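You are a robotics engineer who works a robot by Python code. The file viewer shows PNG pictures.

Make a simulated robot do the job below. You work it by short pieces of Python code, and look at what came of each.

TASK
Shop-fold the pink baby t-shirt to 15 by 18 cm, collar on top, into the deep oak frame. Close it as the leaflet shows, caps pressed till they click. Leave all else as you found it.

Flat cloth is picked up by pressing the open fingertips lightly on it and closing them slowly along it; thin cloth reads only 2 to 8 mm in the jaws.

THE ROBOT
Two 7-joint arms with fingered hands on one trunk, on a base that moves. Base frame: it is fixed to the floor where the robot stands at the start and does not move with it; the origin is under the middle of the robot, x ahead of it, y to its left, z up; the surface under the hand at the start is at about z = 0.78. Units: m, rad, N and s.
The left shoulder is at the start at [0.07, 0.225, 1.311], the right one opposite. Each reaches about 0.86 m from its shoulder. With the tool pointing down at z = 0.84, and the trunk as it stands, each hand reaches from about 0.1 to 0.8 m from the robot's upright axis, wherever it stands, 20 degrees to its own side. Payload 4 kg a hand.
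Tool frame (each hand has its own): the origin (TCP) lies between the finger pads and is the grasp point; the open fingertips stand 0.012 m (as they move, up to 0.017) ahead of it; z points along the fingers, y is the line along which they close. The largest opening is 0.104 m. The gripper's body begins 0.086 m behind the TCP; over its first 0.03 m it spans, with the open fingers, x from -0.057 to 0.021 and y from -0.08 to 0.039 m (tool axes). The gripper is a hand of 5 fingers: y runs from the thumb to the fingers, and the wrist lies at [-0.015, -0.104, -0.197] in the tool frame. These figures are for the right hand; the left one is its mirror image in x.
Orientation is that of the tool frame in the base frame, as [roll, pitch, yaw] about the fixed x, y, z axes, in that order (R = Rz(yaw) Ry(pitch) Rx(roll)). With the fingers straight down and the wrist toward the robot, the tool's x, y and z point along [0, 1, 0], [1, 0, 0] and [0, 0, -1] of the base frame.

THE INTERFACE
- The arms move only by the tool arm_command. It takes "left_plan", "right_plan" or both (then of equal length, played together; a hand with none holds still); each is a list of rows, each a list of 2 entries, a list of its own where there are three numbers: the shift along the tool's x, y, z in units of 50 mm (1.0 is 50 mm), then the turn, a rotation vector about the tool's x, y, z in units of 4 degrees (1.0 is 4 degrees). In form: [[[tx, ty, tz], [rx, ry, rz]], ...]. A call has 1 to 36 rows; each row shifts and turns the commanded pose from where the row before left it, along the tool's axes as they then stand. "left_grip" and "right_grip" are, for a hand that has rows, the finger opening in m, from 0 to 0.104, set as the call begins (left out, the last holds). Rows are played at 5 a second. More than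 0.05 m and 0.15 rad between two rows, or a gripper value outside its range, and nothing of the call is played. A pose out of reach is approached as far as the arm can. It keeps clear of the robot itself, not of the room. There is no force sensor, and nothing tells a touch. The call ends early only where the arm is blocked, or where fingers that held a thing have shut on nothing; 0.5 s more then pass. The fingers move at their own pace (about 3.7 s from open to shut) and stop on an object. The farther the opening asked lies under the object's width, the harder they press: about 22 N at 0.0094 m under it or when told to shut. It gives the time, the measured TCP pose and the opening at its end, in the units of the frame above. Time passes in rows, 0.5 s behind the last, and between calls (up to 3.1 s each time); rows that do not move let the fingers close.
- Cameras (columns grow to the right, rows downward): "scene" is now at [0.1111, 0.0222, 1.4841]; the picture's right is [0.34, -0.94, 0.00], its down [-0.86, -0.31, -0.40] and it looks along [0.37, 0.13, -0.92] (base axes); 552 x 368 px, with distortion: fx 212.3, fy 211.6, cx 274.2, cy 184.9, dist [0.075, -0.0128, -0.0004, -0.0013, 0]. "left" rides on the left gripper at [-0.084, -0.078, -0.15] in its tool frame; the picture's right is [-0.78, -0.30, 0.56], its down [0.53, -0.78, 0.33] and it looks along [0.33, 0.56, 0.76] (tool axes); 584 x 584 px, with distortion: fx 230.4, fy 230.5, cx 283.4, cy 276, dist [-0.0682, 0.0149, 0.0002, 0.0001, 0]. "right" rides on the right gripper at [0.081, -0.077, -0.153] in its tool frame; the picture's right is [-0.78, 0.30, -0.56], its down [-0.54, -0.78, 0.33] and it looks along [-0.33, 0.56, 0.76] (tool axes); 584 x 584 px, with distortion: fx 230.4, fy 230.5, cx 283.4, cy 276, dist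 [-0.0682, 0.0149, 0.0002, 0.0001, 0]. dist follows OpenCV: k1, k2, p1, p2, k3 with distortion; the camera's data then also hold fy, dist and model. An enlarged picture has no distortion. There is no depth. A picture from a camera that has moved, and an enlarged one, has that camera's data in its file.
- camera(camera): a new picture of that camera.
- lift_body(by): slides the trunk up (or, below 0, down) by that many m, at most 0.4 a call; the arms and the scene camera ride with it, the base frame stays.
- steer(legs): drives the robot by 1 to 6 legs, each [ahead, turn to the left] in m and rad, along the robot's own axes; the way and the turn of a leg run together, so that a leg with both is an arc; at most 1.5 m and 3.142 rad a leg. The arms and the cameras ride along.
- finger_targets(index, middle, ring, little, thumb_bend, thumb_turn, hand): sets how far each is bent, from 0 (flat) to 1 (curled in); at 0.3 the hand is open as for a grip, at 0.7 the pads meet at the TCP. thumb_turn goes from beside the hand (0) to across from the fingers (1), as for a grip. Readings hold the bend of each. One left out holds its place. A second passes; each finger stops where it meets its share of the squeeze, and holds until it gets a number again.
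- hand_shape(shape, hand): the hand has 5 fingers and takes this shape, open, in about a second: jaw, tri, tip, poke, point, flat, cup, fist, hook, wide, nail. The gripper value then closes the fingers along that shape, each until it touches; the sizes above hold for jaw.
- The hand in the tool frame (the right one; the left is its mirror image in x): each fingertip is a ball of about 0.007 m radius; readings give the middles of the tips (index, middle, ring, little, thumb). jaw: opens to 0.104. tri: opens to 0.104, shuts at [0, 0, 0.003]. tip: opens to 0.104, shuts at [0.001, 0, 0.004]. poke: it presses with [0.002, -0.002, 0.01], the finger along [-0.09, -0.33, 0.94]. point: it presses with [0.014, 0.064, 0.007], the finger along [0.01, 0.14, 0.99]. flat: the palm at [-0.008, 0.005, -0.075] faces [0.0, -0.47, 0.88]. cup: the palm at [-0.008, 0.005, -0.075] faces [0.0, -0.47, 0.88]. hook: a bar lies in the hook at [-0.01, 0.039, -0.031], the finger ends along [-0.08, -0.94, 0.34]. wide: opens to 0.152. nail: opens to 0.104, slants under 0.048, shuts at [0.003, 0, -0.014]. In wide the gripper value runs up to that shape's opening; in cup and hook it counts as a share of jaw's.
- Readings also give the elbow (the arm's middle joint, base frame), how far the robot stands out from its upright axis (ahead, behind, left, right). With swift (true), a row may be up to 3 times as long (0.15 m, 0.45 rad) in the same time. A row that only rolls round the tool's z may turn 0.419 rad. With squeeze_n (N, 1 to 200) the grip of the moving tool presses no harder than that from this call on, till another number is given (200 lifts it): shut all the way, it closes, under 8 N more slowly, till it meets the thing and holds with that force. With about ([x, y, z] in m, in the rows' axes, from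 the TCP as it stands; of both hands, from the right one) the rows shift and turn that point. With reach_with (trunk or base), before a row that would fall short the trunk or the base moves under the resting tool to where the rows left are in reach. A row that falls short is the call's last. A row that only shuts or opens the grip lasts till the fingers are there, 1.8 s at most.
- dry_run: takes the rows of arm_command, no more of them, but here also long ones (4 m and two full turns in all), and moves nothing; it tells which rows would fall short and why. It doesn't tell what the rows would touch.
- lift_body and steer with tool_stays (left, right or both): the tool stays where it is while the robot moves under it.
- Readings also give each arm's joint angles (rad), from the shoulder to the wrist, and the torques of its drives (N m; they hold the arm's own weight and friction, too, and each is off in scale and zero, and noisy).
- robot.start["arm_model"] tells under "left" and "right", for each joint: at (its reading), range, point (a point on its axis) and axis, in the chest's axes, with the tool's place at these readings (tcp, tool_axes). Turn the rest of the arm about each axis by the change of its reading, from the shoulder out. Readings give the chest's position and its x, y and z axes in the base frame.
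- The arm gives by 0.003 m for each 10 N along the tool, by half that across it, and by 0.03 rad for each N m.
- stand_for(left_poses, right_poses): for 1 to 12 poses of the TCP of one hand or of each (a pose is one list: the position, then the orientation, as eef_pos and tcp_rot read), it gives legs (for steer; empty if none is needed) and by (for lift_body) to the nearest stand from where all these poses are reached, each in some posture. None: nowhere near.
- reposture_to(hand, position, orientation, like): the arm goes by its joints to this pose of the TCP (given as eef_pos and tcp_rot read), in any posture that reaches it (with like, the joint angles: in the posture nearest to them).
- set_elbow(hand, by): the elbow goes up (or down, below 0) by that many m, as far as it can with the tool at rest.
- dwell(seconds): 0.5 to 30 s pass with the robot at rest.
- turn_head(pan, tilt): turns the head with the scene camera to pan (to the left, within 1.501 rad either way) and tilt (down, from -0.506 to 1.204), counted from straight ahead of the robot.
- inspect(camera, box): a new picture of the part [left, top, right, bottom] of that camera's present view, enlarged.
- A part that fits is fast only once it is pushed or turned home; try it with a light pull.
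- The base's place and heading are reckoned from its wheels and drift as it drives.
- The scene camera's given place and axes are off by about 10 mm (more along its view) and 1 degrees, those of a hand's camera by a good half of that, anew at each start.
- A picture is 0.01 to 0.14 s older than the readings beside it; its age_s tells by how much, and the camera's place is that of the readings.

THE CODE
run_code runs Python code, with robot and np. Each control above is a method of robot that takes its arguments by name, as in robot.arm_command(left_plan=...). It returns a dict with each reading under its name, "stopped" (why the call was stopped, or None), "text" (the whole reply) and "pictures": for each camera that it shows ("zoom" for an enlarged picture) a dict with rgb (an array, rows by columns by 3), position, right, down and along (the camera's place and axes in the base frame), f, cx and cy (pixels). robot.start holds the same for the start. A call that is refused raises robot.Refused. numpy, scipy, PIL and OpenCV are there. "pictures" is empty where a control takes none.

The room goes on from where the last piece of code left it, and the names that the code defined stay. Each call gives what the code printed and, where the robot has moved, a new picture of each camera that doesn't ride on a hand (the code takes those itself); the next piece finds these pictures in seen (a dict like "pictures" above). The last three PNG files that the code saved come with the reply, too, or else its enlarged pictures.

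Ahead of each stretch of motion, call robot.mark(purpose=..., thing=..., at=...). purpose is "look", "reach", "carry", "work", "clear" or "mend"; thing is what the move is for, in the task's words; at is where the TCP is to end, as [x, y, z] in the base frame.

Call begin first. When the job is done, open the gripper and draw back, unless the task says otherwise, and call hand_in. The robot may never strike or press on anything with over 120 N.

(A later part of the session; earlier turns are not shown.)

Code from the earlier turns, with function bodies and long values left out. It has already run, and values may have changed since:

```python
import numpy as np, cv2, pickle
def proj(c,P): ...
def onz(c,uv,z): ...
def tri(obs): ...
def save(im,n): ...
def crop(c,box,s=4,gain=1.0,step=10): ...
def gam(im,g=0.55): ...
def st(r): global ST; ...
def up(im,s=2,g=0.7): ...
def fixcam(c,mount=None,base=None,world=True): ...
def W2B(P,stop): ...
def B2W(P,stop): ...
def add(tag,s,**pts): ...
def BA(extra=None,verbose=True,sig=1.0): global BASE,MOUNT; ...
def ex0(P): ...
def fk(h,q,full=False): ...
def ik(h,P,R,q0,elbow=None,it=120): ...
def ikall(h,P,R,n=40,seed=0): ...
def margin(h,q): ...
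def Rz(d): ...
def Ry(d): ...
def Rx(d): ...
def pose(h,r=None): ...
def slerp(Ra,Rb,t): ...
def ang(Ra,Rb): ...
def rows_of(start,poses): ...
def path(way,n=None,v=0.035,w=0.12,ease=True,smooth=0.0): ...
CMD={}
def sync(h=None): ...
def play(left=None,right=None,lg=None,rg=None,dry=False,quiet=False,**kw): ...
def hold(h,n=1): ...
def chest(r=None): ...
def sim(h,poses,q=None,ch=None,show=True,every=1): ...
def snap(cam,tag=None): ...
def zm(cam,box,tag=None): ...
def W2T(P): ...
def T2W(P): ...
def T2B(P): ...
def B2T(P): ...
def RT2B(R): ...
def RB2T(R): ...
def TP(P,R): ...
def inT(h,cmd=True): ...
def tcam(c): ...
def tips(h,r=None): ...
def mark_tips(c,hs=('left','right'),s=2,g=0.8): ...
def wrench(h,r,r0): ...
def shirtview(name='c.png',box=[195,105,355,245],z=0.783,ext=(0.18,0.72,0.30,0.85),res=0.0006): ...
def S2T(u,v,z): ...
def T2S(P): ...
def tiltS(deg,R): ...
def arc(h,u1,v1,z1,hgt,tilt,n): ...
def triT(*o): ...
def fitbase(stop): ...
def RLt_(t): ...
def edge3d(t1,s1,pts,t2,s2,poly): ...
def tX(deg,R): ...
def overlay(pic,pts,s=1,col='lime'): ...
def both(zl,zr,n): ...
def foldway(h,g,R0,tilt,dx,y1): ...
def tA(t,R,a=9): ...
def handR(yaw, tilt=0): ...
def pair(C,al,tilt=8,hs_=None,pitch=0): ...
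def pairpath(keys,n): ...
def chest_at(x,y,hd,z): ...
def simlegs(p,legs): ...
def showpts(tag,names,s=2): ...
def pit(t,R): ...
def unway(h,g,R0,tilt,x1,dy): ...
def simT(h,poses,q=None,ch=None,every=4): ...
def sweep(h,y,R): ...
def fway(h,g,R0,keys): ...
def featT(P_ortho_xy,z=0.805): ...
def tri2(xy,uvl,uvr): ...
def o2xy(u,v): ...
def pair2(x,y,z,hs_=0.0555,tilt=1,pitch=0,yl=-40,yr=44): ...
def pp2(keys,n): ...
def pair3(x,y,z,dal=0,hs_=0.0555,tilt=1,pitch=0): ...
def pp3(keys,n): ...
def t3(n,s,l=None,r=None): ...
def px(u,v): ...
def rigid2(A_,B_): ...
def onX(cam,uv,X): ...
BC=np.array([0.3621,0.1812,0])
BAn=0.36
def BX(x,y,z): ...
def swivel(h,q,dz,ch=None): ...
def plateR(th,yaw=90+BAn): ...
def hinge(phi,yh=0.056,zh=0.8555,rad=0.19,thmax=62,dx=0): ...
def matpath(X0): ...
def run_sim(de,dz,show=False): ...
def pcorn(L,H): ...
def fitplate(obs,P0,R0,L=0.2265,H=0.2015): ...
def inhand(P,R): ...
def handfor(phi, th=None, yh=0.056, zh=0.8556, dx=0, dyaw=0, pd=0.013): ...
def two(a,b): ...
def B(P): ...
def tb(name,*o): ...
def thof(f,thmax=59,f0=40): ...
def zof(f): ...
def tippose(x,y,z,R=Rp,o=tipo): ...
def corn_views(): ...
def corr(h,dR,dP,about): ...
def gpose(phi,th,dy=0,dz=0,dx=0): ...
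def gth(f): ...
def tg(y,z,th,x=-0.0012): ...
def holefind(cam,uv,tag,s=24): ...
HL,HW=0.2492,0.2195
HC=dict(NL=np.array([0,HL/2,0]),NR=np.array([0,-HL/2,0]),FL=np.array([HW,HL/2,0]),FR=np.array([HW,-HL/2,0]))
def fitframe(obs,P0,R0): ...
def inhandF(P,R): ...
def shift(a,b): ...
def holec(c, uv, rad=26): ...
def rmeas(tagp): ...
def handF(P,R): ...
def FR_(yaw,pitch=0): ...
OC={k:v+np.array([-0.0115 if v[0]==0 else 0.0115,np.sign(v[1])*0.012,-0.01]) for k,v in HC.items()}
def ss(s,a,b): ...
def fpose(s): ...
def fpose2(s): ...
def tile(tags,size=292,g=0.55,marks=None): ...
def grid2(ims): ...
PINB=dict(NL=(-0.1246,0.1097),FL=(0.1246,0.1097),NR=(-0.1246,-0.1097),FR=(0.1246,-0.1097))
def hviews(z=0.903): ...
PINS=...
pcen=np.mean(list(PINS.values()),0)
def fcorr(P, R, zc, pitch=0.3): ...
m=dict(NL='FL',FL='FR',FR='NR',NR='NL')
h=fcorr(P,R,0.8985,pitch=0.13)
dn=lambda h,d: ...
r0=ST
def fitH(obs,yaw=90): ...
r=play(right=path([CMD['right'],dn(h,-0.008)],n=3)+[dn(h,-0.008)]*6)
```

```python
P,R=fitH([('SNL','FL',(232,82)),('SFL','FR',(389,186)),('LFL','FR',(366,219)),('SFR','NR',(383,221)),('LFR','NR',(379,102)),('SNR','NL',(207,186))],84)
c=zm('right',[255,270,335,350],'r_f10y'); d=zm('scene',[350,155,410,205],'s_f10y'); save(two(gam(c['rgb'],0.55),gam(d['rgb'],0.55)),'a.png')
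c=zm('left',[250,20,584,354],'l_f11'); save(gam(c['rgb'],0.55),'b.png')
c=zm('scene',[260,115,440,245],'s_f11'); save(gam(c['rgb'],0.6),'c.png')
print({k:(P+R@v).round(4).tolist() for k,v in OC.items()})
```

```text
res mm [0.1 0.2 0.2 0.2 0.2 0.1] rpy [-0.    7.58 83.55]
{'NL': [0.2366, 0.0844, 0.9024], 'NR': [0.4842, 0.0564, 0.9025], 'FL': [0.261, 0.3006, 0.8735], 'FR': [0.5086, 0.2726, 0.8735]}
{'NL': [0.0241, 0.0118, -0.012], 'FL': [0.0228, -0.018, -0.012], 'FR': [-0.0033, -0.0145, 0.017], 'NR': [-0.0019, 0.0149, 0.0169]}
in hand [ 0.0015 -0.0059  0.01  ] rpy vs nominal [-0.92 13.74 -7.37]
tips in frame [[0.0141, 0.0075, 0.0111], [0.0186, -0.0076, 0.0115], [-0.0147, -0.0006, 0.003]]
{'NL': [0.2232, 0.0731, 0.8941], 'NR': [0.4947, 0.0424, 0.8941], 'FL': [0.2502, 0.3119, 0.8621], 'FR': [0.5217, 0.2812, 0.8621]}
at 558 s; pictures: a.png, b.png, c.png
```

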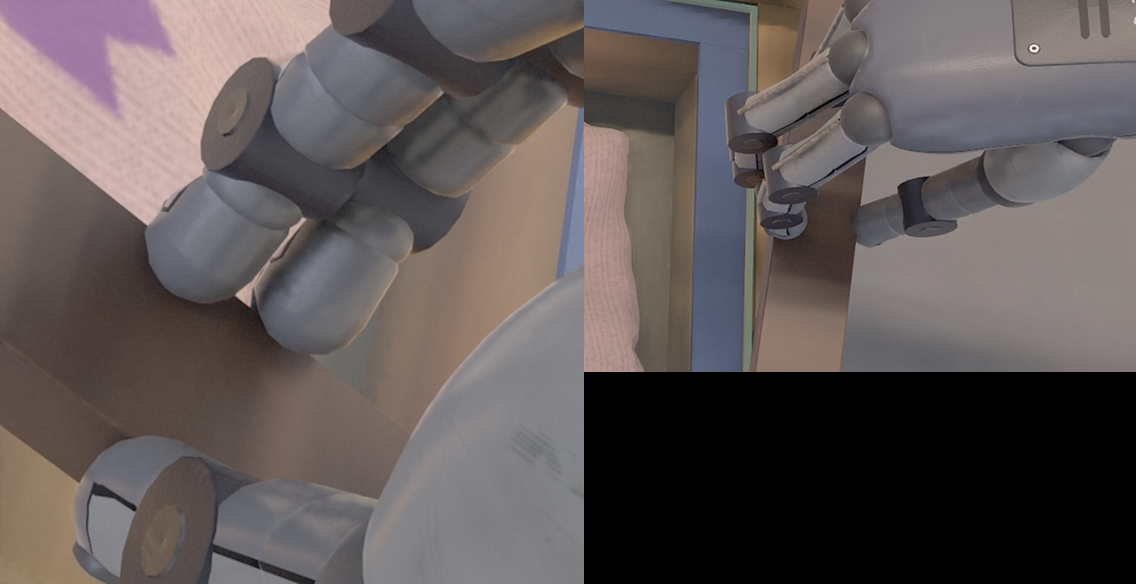

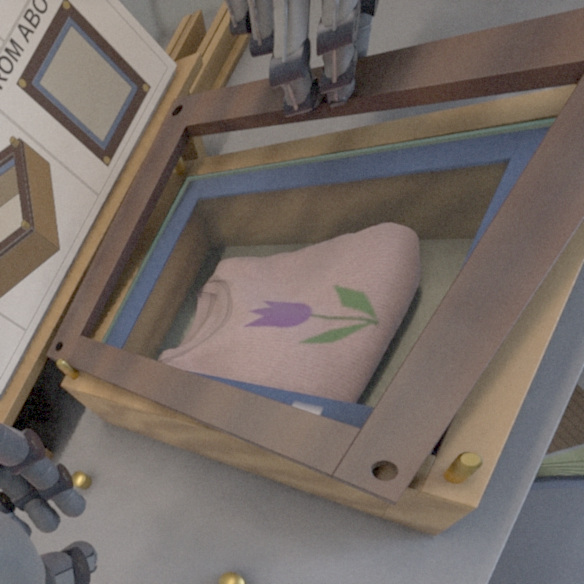

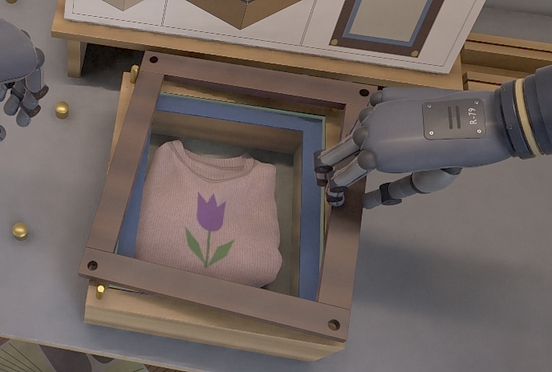

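```python
robot.mark(purpose='mend',thing='front frame, take it with both hands',at=list(T2W(np.array([0.385,0.285,0.874]))))
Pr,Rr_=CMD['right']
r=play(right=path([CMD['right'],(Pr+[0,0,-0.008],Rr_)],n=4))
print(r['right_gripper_width'],r['right_fingertips'])
r=st(robot.hand_shape(shape='tri',hand='left'))
Rl=handR(-96.5,3)
pl=path([CMD['left'],TP(np.array([0.38,0.32,0.945]),handR(-75,2)),TP(np.array([0.3846,0.285,0.915]),Rl)],n=12,smooth=0.3)
simT('left',pl)
r=play(left=pl,lg=0.042)
c=snap('left','l_f12'); save(gam(c['rgb'],0.55),'b.png')
c=zm('scene',[260,115,440,245],'s_f12'); save(gam(c['rgb'],0.6),'c.png')
c=snap('right','r_f12'); save(gam(c['rgb'],0.55),'a.png')
print(r['right_gripper_width'],r['left_gripper_width'],r['left_fingertips'])
```

```text
right at [0.3695 0.1112 0.9078] err [ 0.5037 -1.4261  3.2235] rot [ 0.73 -0.02 -0.56] grip 0.0164
0.0164 [[0.007, 0.0112, 0.0027], [-0.0085, 0.0138, 0.0031], [-0.0254, -0.0036, -0.0657], [-0.0376, -0.0057, -0.0707], [0.002, -0.0203, 0.0035]]
l 0 e0.000 [ 0.51  0.61 -0.87  2.22  0.65 -1.34  0.31] elb [0.111 0.705 1.042] wr [0.286 0.471 1.148]
l 4 e0.000 [ 0.63  0.53 -0.96  2.05  0.93 -1.24 -0.09] elb [0.151 0.688 1.051] wr [0.332 0.452 1.14 ]
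l 8 e0.000 [ 0.75  0.39 -1.05  1.8   1.22 -1.23 -0.57] elb [0.195 0.652 1.059] wr [0.388 0.417 1.123]
l 11 e0.000 [ 0.78  0.31 -1.09  1.65  1.33 -1.26 -0.81] elb [0.211 0.629 1.06 ] wr [0.413 0.397 1.106]
left at [0.3736 0.3233 0.9137] err [-0.4759  0.7401 -1.3   ] rot [ 0.27 -0.12 -0.17] grip 0.0412
0.016 0.0412 [[-0.009, 0.028, 0.0042], [0.0089, 0.0278, 0.0032], [0.0245, -0.0071, -0.0548], [0.0354, -0.0079, -0.062], [0.001, -0.0291, 0.0032]]
at 564 s; pictures: scene, b.png, c.png, a.png
```

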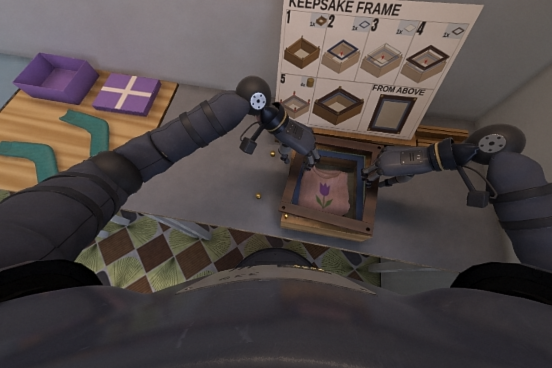

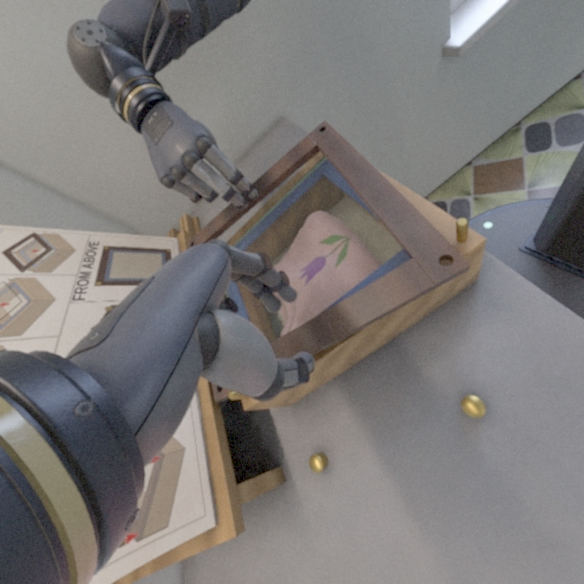

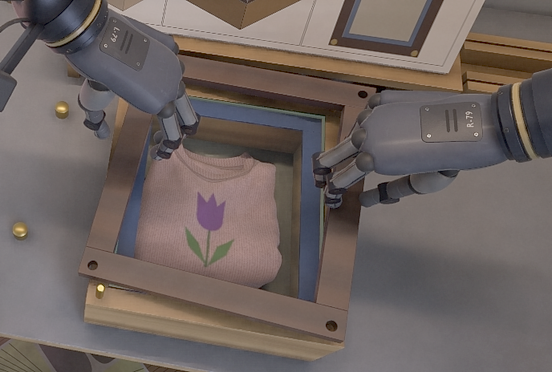

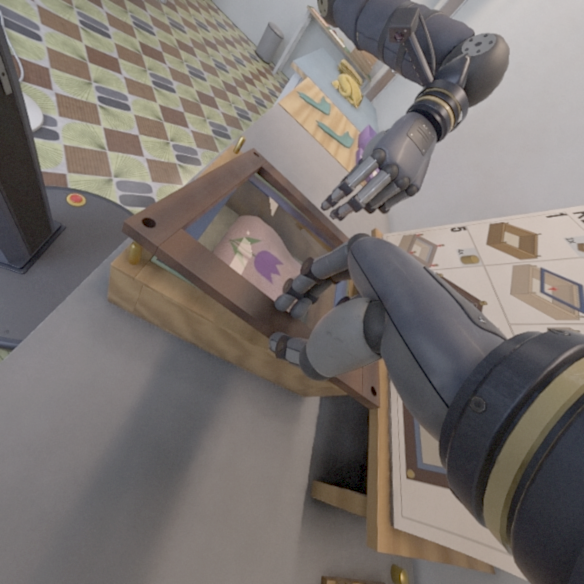

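```python
zm('left',[426,240,486,300],'LNL'); zm('left',[308,114,338,144],'LNR'); zm('left',[205,375,245,415],'LFL')
sc=tcam(snap('scene'))
for k,(u,v) in dict(NL=(290,208),NR=(368,229),FR=(378,148)).items(): zm('scene',[u-15,v-10,u+15,v+10],'S'+k)
save(grid2(tile(['LNL','LNR','LFL'])),'a.png'); save(grid2(tile(['SNL','SNR','SFR'])),'b.png')
```

```text
at 564 s; pictures: a.png, b.png
```

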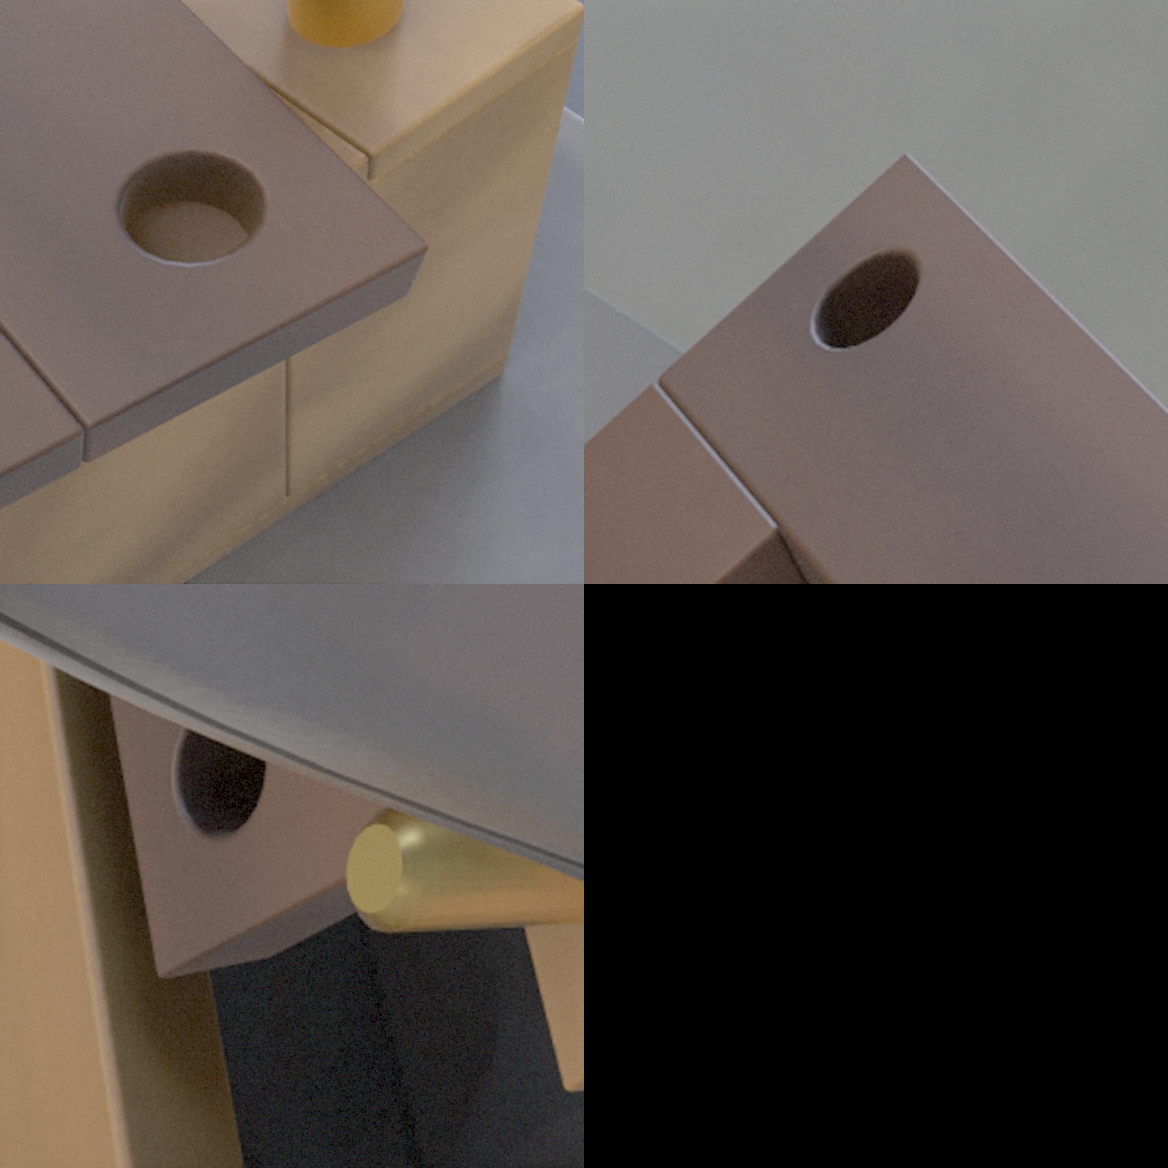

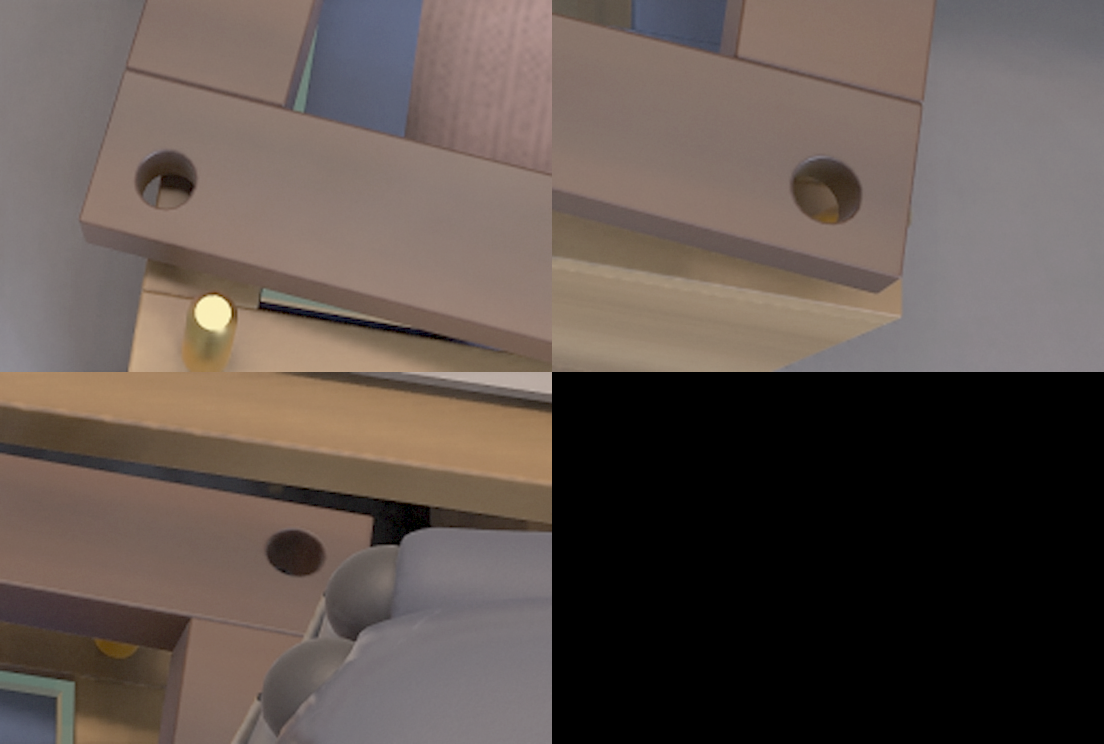

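```python
oL=[('LNL','FL',(191,208)),('LNR','NL',(281,300)),('LFL','FR',(219,190))]
oS=[('SNL','FL',(166,180)),('SNR','NL',(274,190)),('SFR','NR',(295,180))]
PL,RL=fitframe(oL,BX(0,-HW/2,0.9),Rz(84)); P,R=fitframe(oL+oS,BX(0,-HW/2,0.9),Rz(84))
print('pin FL top in left cam',onz(tcam('LFL'),(374,284),0.8855),PINS['FL'],'NL base',onz(tcam('LNL'),(345,3),0.8605),PINS['NL'])
print('left bar mid',PL+RL@np.array([HW-0.0015,0,0]),P+R@np.array([HW-0.0015,0,0]),'right bar mid',P+R@np.array([0.0015,0,0]))
print(B2T(tips('left'))[[0,1,4]], inT('left',False)[0])
```

```text
res mm [0. 0. 0.] rpy [-0.7   5.98 83.6 ]
{'NL': [0.2355, 0.0836, 0.8962], 'NR': [0.4832, 0.0561, 0.8992], 'FL': [0.2599, 0.3005, 0.8733], 'FR': [0.5075, 0.273, 0.8764]}
res mm [0.4 0.5 0.2 0.5 0.5 0.2] rpy [-0.54  5.97 83.57]
{'NL': [0.236, 0.0837, 0.8966], 'NR': [0.4836, 0.056, 0.8989], 'FL': [0.2604, 0.3006, 0.8738], 'FR': [0.5081, 0.273, 0.8761]}
pin FL top in left cam [0.4851 0.291  0.8855] [0.4858 0.2906 0.8855] NL base [0.235  0.2887 0.8605] [0.2369 0.2888 0.8855]
left bar mid [0.3835 0.2853 0.875 ] [0.3841 0.2853 0.8751] right bar mid [0.36   0.0713 0.8976]
[[0.372  0.2588 0.9108]
 [0.3898 0.257  0.9118]
 [0.3886 0.3144 0.9091]] [0.3842 0.2858 0.9137]
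at 564 s; pictures: none, as the robot has not moved
```

```python
GL=TP(np.array([0.384,0.2843,0.8745]),handR(-96.4,5)); r0=ST
r=play(left=path([CMD['left'],GL],n=6),lg=0.038); print(wrench('left',r,r0))
r=play(left=hold('left',4),lg=0.005,squeeze_n=16)
print(r['left_gripper_width'],r['right_gripper_width'],((B2T(tips('left'))-P)@R)[[0,1,4]].round(4).tolist())
c=zm('left',[200,220,400,420],'l_f13'); save(gam(c['rgb'],0.55),'b.png')
c=zm('scene',[260,115,440,245],'s_f13'); save(gam(c['rgb'],0.6),'c.png')
```

```text
left at [0.3727 0.3232 0.8736] err [-0.8385  1.3893 -0.9   ] rot [ 0.33  0.16 -0.27] grip 0.0378
[ 0.9668 -0.3242  0.9979]
left at [0.3728 0.3225 0.8752] err [-0.7385  0.6893  0.7   ] rot [ 0.5   0.1  -0.27] grip 0.0202
0.0202 0.0156 [[0.2002, 0.0099, -0.0045], [0.1997, -0.0071, -0.0042], [0.2381, 0.0008, -0.003]]
at 567 s; pictures: scene, b.png, c.png
```

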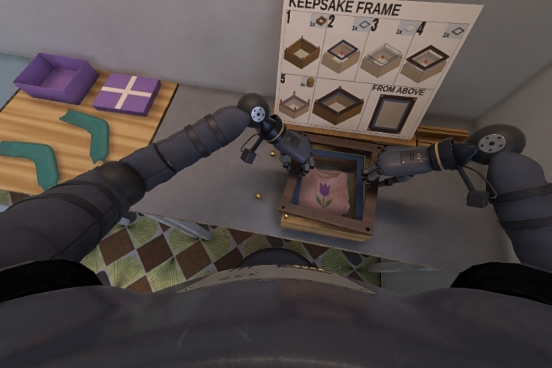

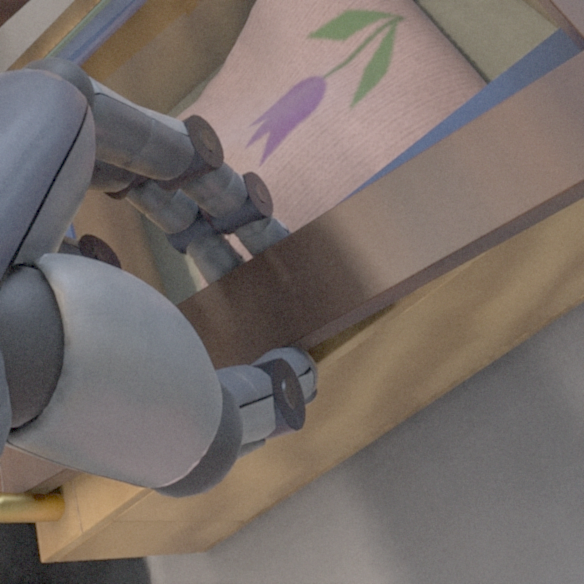

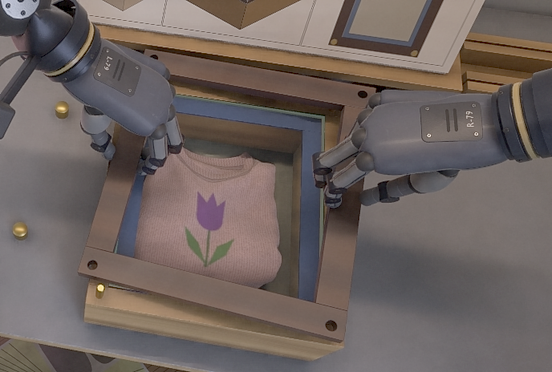

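```python
Pr,Rr_=inT('right')
GR=TP(np.array([0.3605,0.075,0.8995]),handR(83.6,-2))
pr=path([CMD['right'],TP(Pr+[0,0.001,0.003],Rr_)],n=2); pr=pr+[pr[-1]]*2
pr=pr+path([pr[-1],TP(np.array([0.3605,0.075,0.907]),handR(86,0)),GR],n=6)
r=play(right=pr,rg=0.042); r0=r
c=zm('right',[200,220,400,420],'r_f14'); save(gam(c['rgb'],0.55),'b.png')
c=zm('scene',[260,115,440,245],'s_f14'); save(gam(c['rgb'],0.6),'c.png')
zm('right',[115,190,175,250],'RNR'); zm('right',[240,135,270,165],'RNL'); zm('right',[350,365,395,410],'RFR'); save(grid2(tile(['RNR','RNL','RFR'])),'a.png')
```

```text
right at [0.3688 0.1108 0.8997] err [ 0.5986 -0.4632  0.2   ] rot [0.02 0.17 0.04] grip 0.0422
at 569 s; pictures: scene, b.png, c.png, a.png
```

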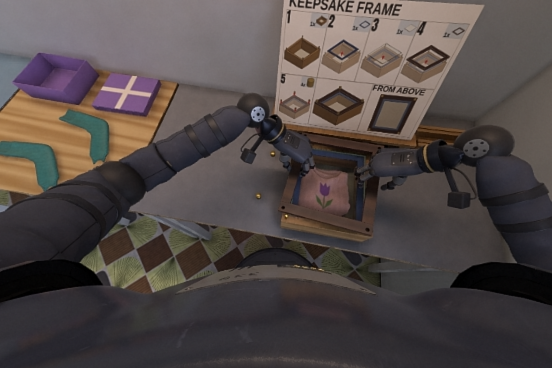

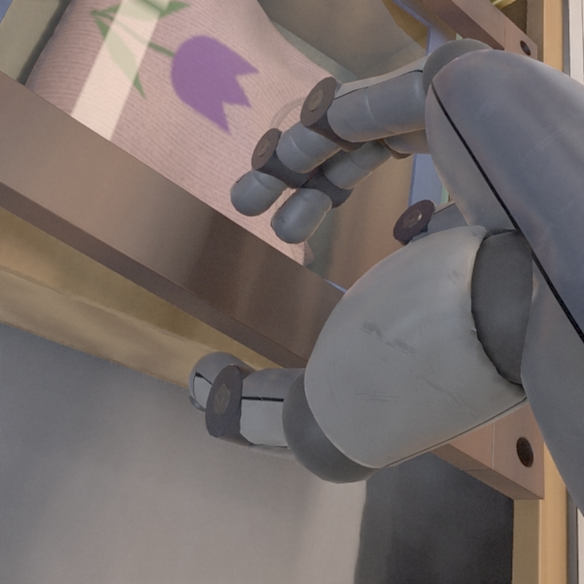

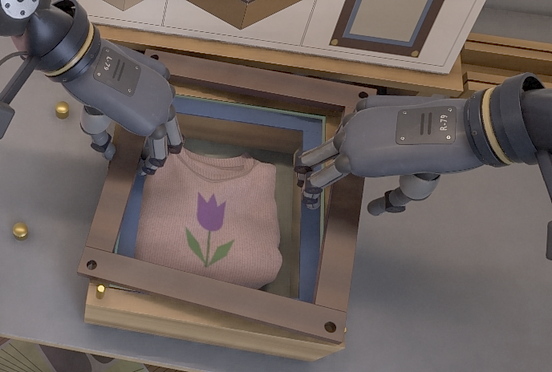

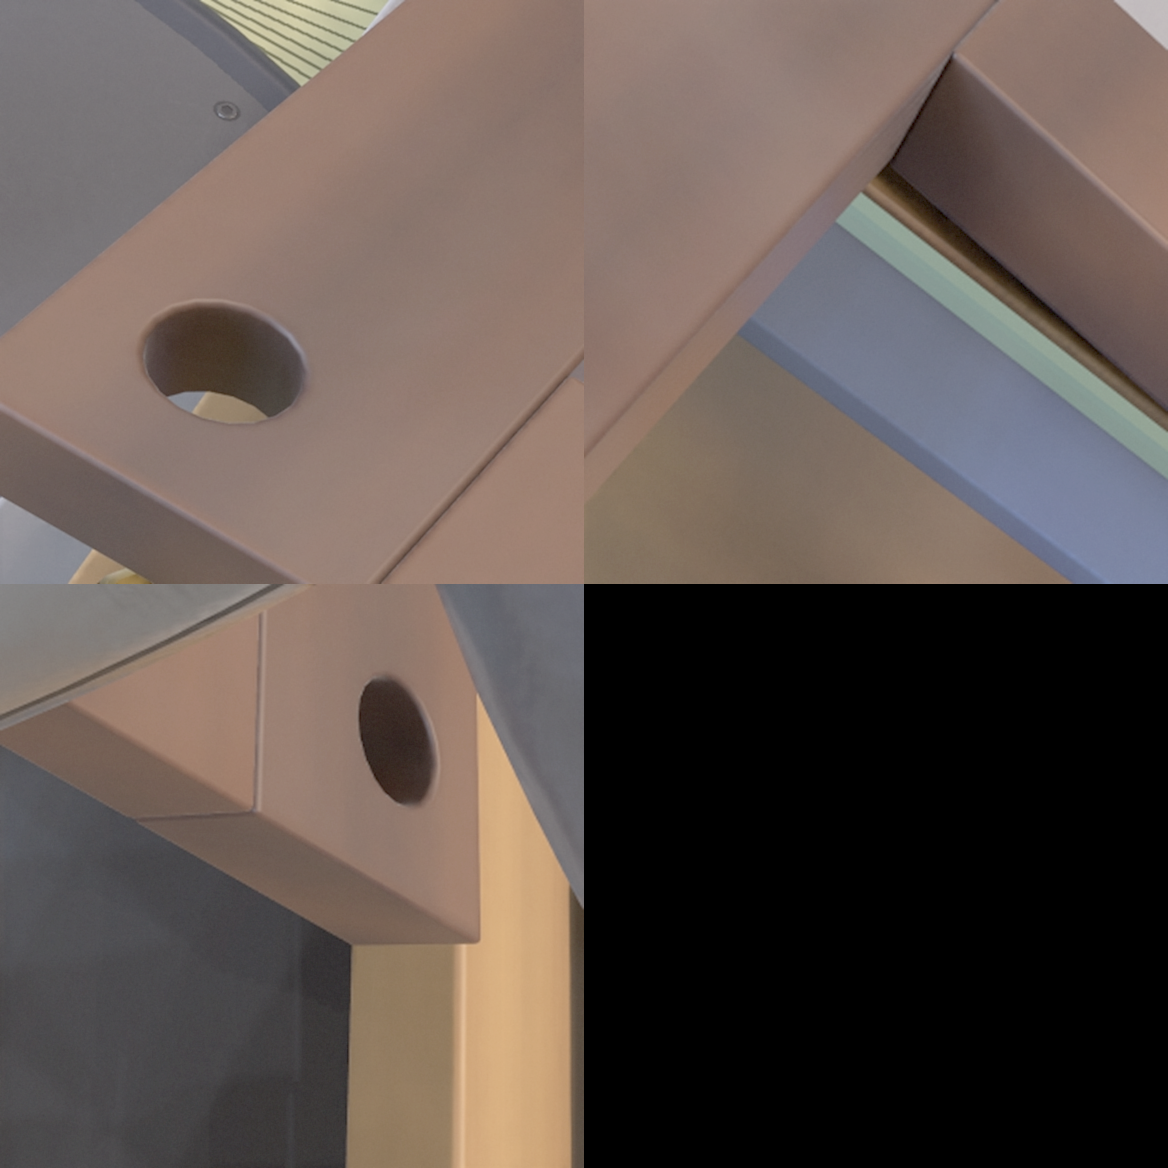

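```python
Pq,Rq=fitframe([('RNR','NL',(224,361)),('RFR','NR',(398,156)),('r_f14','FR',(525,47))],P,R)
print(((B2T(tips('right'))-Pq)@Rq)[[0,1,4]].round(4).tolist())
```

```text
res mm [0. 0. 0.] rpy [-0.2   5.98 83.48]
{'NL': [0.2354, 0.0883, 0.8994], 'NR': [0.483, 0.0601, 0.9002], 'FL': [0.2602, 0.3052, 0.8765], 'FR': [0.5078, 0.277, 0.8774]}
[[0.0294, 0.0069, -0.0021], [0.0285, -0.0101, -0.0022], [-0.0283, -0.0025, -0.0046]]
at 569 s; pictures: none, as the robot has not moved
```

```python
GR=TP(np.array([0.3605,0.0762,0.8975]),handR(83.6,-3))
r=play(right=path([CMD['right'],GR],n=2))
r=play(right=hold('right',4),rg=0.005,squeeze_n=16)
print(r['left_gripper_width'],r['right_gripper_width'])
def sviews(uvs):
    for k,(u,v) in uvs.items(): zm('scene',[u-15,v-10,u+15,v+10],'S'+k)
sviews(dict(NL=(290,208),NR=(368,229),FR=(378,148)))
c=snap('left','l_f15'); save(gam(c['rgb'],0.55),'a.png'); save(grid2(tile(['SNL','SNR','SFR'])),'b.png')
```

```text
right at [0.3689 0.1117 0.8975] err [ 0.8023 -0.7588 -0.    ] rot [ 0.21 -0.18 -0.36] grip 0.0422
right at [0.368  0.1114 0.897 ] err [-0.0977 -1.0588 -0.5   ] rot [-0.19  0.01 -0.36] grip 0.023
0.0204 0.023
at 572 s; pictures: scene, a.png, b.png
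```

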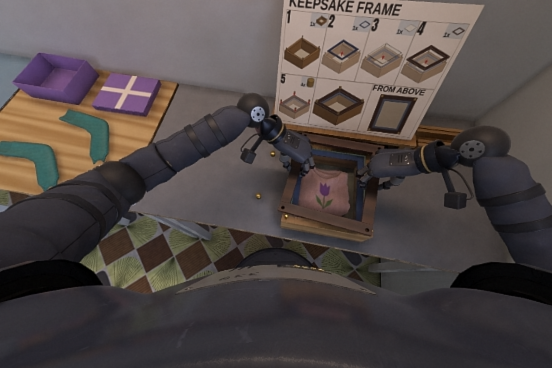

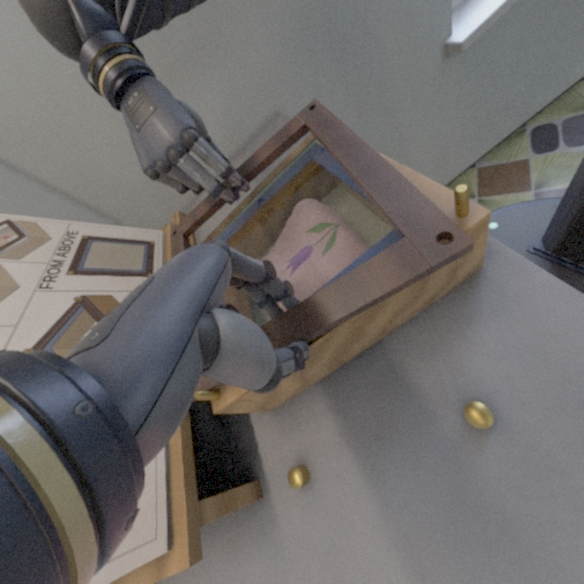

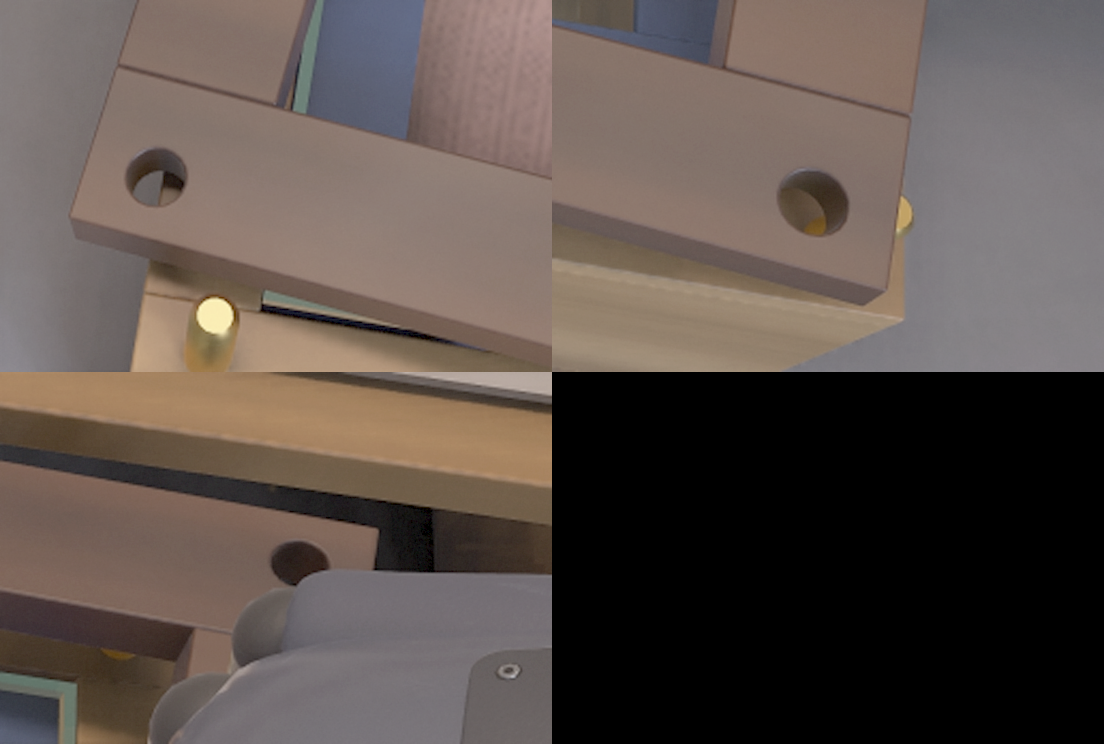

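```python
P,R=fitframe([('SNL','FL',(157,177)),('SNR','NL',(261,202)),('SFR','NR',(300,192)),('l_f15','FL',(445,237.5)),('l_f15','NL',(312,106.5)),('l_f15','NR',(179,229))],P,R)
def both(cenP,cenR,ways,n):
    # rigid motion of both commanded hands with the frame centre going through 'ways'
    pts=path([TP(cenP,cenR)]+[TP(np.array(a),b) for a,b in ways],n=n,smooth=0.2); out={}
    for h_ in('left','right'):
        Ph,Rh=inT(h_); o=cenR.T@(Ph-cenP); Rr=cenR.T@Rh
        out[h_]=[TP(B2T(p)+RB2T(Rb_)@o,RB2T(Rb_)@Rr) for p,Rb_ in pts]
    return out
cen=P+R@np.array([HW/2,0,0]); yw=np.degrees(np.arctan2(R[1,0],R[0,0])); print(cen,yw)
robot.mark(purpose='carry',thing='front frame',at=list(T2W(BX(0,-0.108,0.875))))
mv=both(cen,R,[([cen[0],cen[1]-0.002,0.903],Rz(yw)),([pcen[0],pcen[1],0.9025],Rz(90+BAn))],14)
print([B2T(mv[h_][-1][0]).round(4) for h_ in mv])
r=play(left=mv['left'],right=mv['right'])
print(r['left_gripper_width'],r['right_gripper_width'])
def fviews(z=0.902):
    sc=tcam(snap('scene')); lc=tcam(snap('left')); rc=tcam(snap('right'))
    for k,(x,y) in PINB.items():
        u,v=proj(sc,BX(x,y,z-0.006)); zm('scene',[int(u-15),int(v-10),int(u+15),int(v+10)],'S'+k)
    for tag,cam,c_,k,s in (('LNL','left',lc,'NL',28),('LFL','left',lc,'FL',20),('RNR','right',rc,'NR',28),('RFR','right',rc,'FR',20)):
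        x,y=PINB[k]; u,v=proj(c_,BX(x,y,z-0.008)); zm(cam,[int(u-s),int(v-s),int(u+s),int(v+s)],tag)
    save(grid2(tile(['SFL','SFR','SNL','SNR'])),'a.png'); save(grid2(tile(['LFL','RFR','LNL','RNR'])),'b.png')
fviews()
```

```text
res mm [0.6 2.4 3.8 0.5 1.4 6.4] rpy [-0.07  5.87 82.36]
{'NL': [0.2319, 0.0864, 0.8979], 'NR': [0.4789, 0.0532, 0.8982], 'FL': [0.2609, 0.3028, 0.8755], 'FR': [0.5079, 0.2697, 0.8758]}
[0.3699 0.178  0.8869] 82.3590197016847
[array([0.3613, 0.2879, 0.9011]), array([0.367 , 0.0773, 0.9026])]
left at [0.3497 0.3247 0.9   ] err [-0.9582  1.2823 -1.146 ] rot [ 0.01  0.17 -0.36] grip 0.0198
right at [0.3751 0.1133 0.9019] err [ 0.572  -0.7976 -0.7232] rot [-0.27  0.14 -0.33] grip 0.0224
0.0198 0.0224
at 576 s; pictures: scene, a.png, b.png
```

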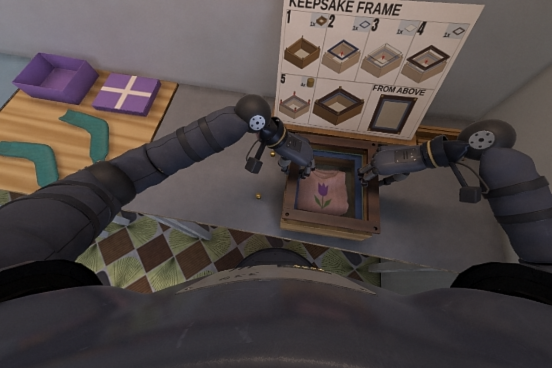

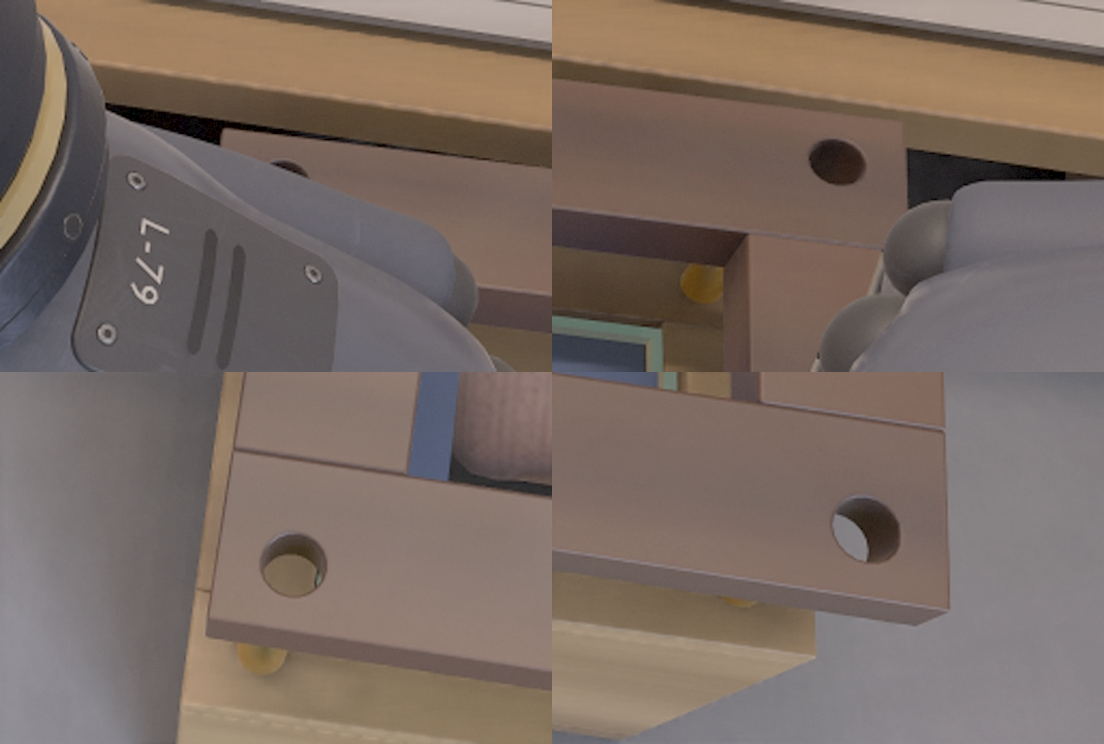

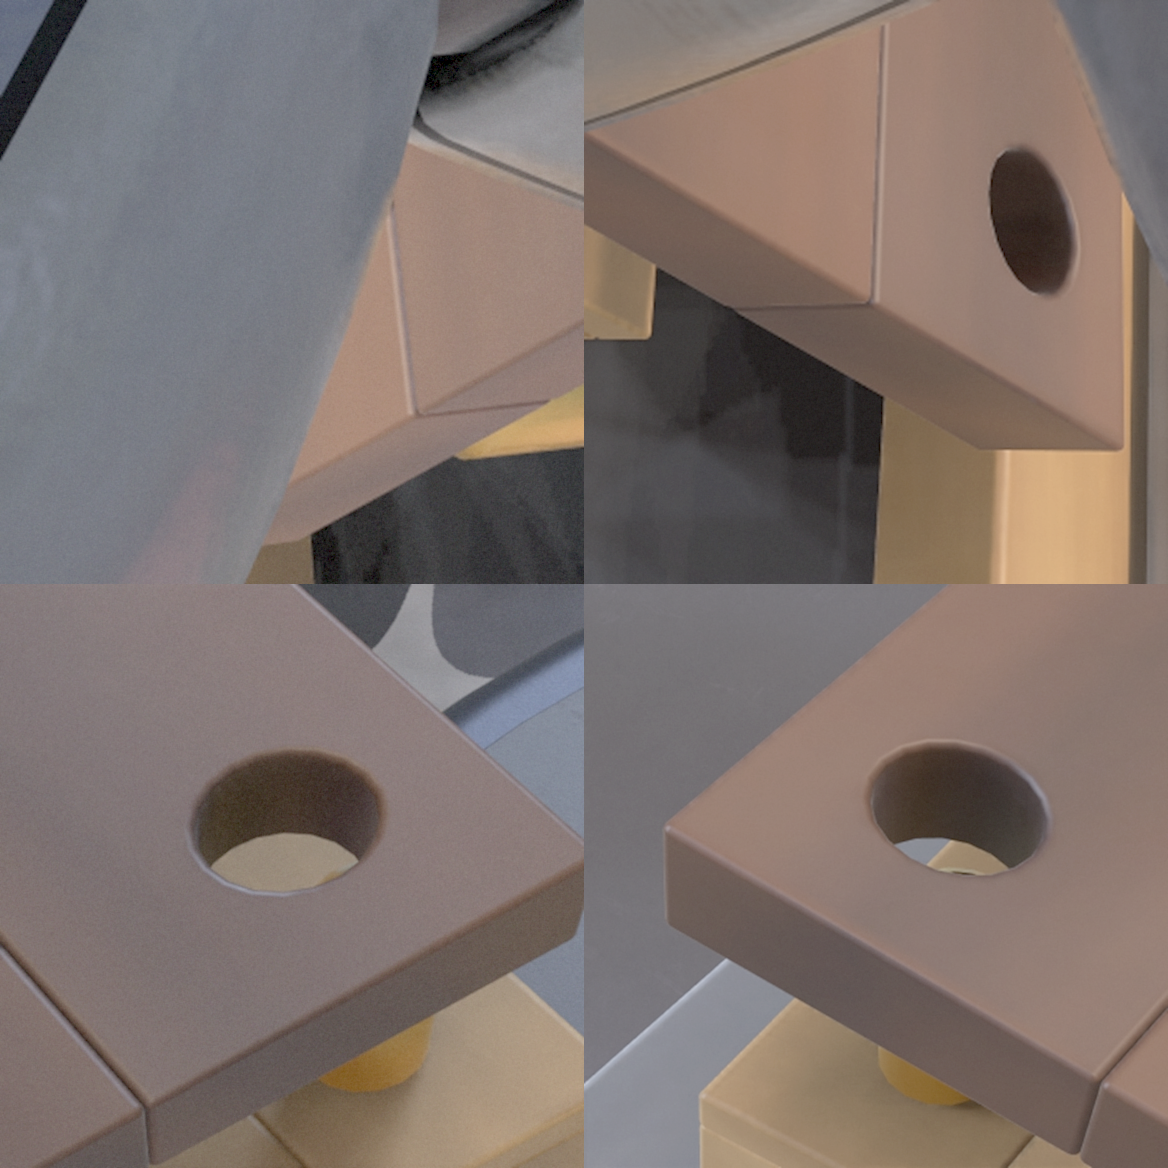

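```python
for t,uv in (('SNL',(262,279)),('SFR',(151,281)),('SNR',(263,285)),('LNL',(372,468)),('RNR',(346,484)),('RNR',(119,511))): print(t,B(onz(tcam(t),uv,0.8605)))
print('ref corner',B(onz(tcam('s_f0'),(52,185),0.8605)))
P,R=fitframe([('SNL','FL',(293,193)),('SNR','NL',(314,157)),('SFR','NR',(285,161)),('LNL','FL',(288,238))],BX(0,-HW/2,0.9),Rz(90)); print({k:B(P+R@v) for k,v in HC.items()})
P2,R2=fitframe([('SNL','FL',(293,193)),('SNR','NL',(314,157)),('SFR','NR',(285,161)),('LNL','FL',(288,238)),('RNR','NL',(375,223)),('RFR','NR',(450,221))],BX(0,-HW/2,0.9),Rz(90)); print({k:B(P2+R2@v) for k,v in HC.items()})
c=zm('scene',[270,195,390,250],'s_f16'); save(gam(c['rgb'],0.6),'c.png')
c=snap('left','l_f16'); d=snap('right','r_f16'); save(two(gam(c['rgb'],0.55),gam(d['rgb'],0.55)),'a.png')
```

```text
SNL [-0.1283  0.1102  0.8605]
SFR [ 0.128  -0.1009  0.8605]
SNR [-0.1312 -0.1207  0.8605]
LNL [-0.1297  0.1112  0.8605]
RNR [-0.1224 -0.1051  0.8605]
RNR [-0.1322 -0.1163  0.8605]
ref corner [-0.1268 -0.1226  0.8605]
res mm [0.4 0.5 0.3 0.5] rpy [-0.    0.41 91.15]
{'NL': [0.2412, 0.069, 0.9027], 'NR': [0.4904, 0.074, 0.9027], 'FL': [0.2368, 0.2884, 0.9011], 'FR': [0.486, 0.2934, 0.9011]}
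{'NL': array([-0.1216, -0.1115,  0.9027]), 'NR': array([ 0.1276, -0.108 ,  0.9027]), 'FL': array([-0.1246,  0.108 ,  0.9011]), 'FR': array([0.1246, 0.1114, 0.9011])}
res mm [1.8 0.6 1.6 0.9 1.3 2.2] rpy [ 0.5   1.02 91.21]
{'NL': [0.2408, 0.0704, 0.9067], 'NR': [0.4899, 0.0756, 0.9045], 'FL': [0.2362, 0.2898, 0.9028], 'FR': [0.4853, 0.2951, 0.9006]}
{'NL': array([-0.122 , -0.11  ,  0.9067]), 'NR': array([ 0.1272, -0.1064,  0.9045]), 'FL': array([-0.1252,  0.1094,  0.9028]), 'FR': array([0.1239, 0.1131, 0.9006])}
at 576 s; pictures: c.png, a.png
```

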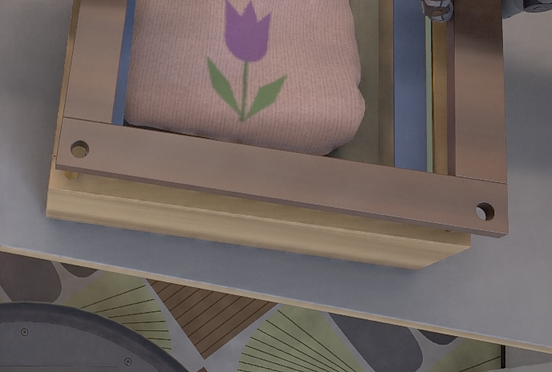

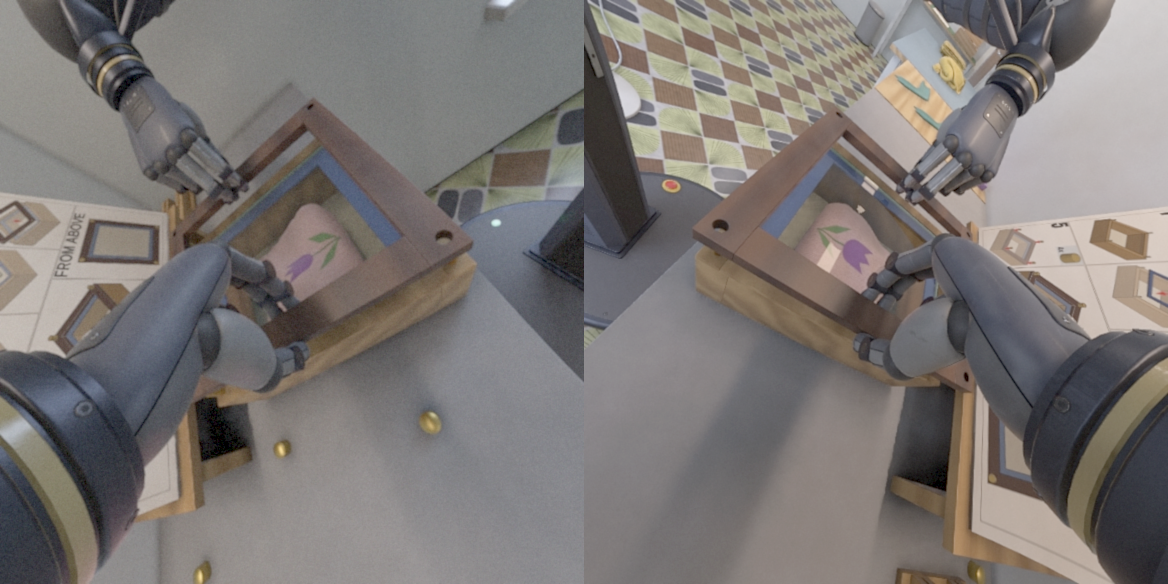

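```python
BC_old,BAn_old=BC.copy(),BAn
BC=BX(-0.00015,0.00465,0); BAn=BAn_old+1.88; Rb=Rz(BAn); print(BC,BAn)
PINB=dict(NL=(-0.1246,0.1098),FL=(0.1246,0.1098),NR=(-0.1246,-0.1098),FR=(0.1246,-0.1098))
PINS={k:BX(x,y,0.8855) for k,(x,y) in PINB.items()}; pcen=BX(0,0,0.8855)
cen=P+R@np.array([HW/2,0,0])
mv=both(cen,R,[([pcen[0],pcen[1],0.8992],Rz(90+BAn))],5)
r=play(left=mv['left']+[mv['left'][-1]],right=mv['right']+[mv['right'][-1]])
fviews(0.899)
```

```text
[0.3619 0.1858 0.    ] 2.2399999999999998
left at [0.3455 0.3284 0.8983] err [-1.0561  0.7224 -0.9121] rot [ 0.23  0.09 -0.25] grip 0.0198
right at [0.3756 0.1178 0.8987] err [ 1.1839 -1.0459 -0.4684] rot [-0.23 -0.26 -0.56] grip 0.0224
at 577 s; pictures: scene, a.png, b.png
```

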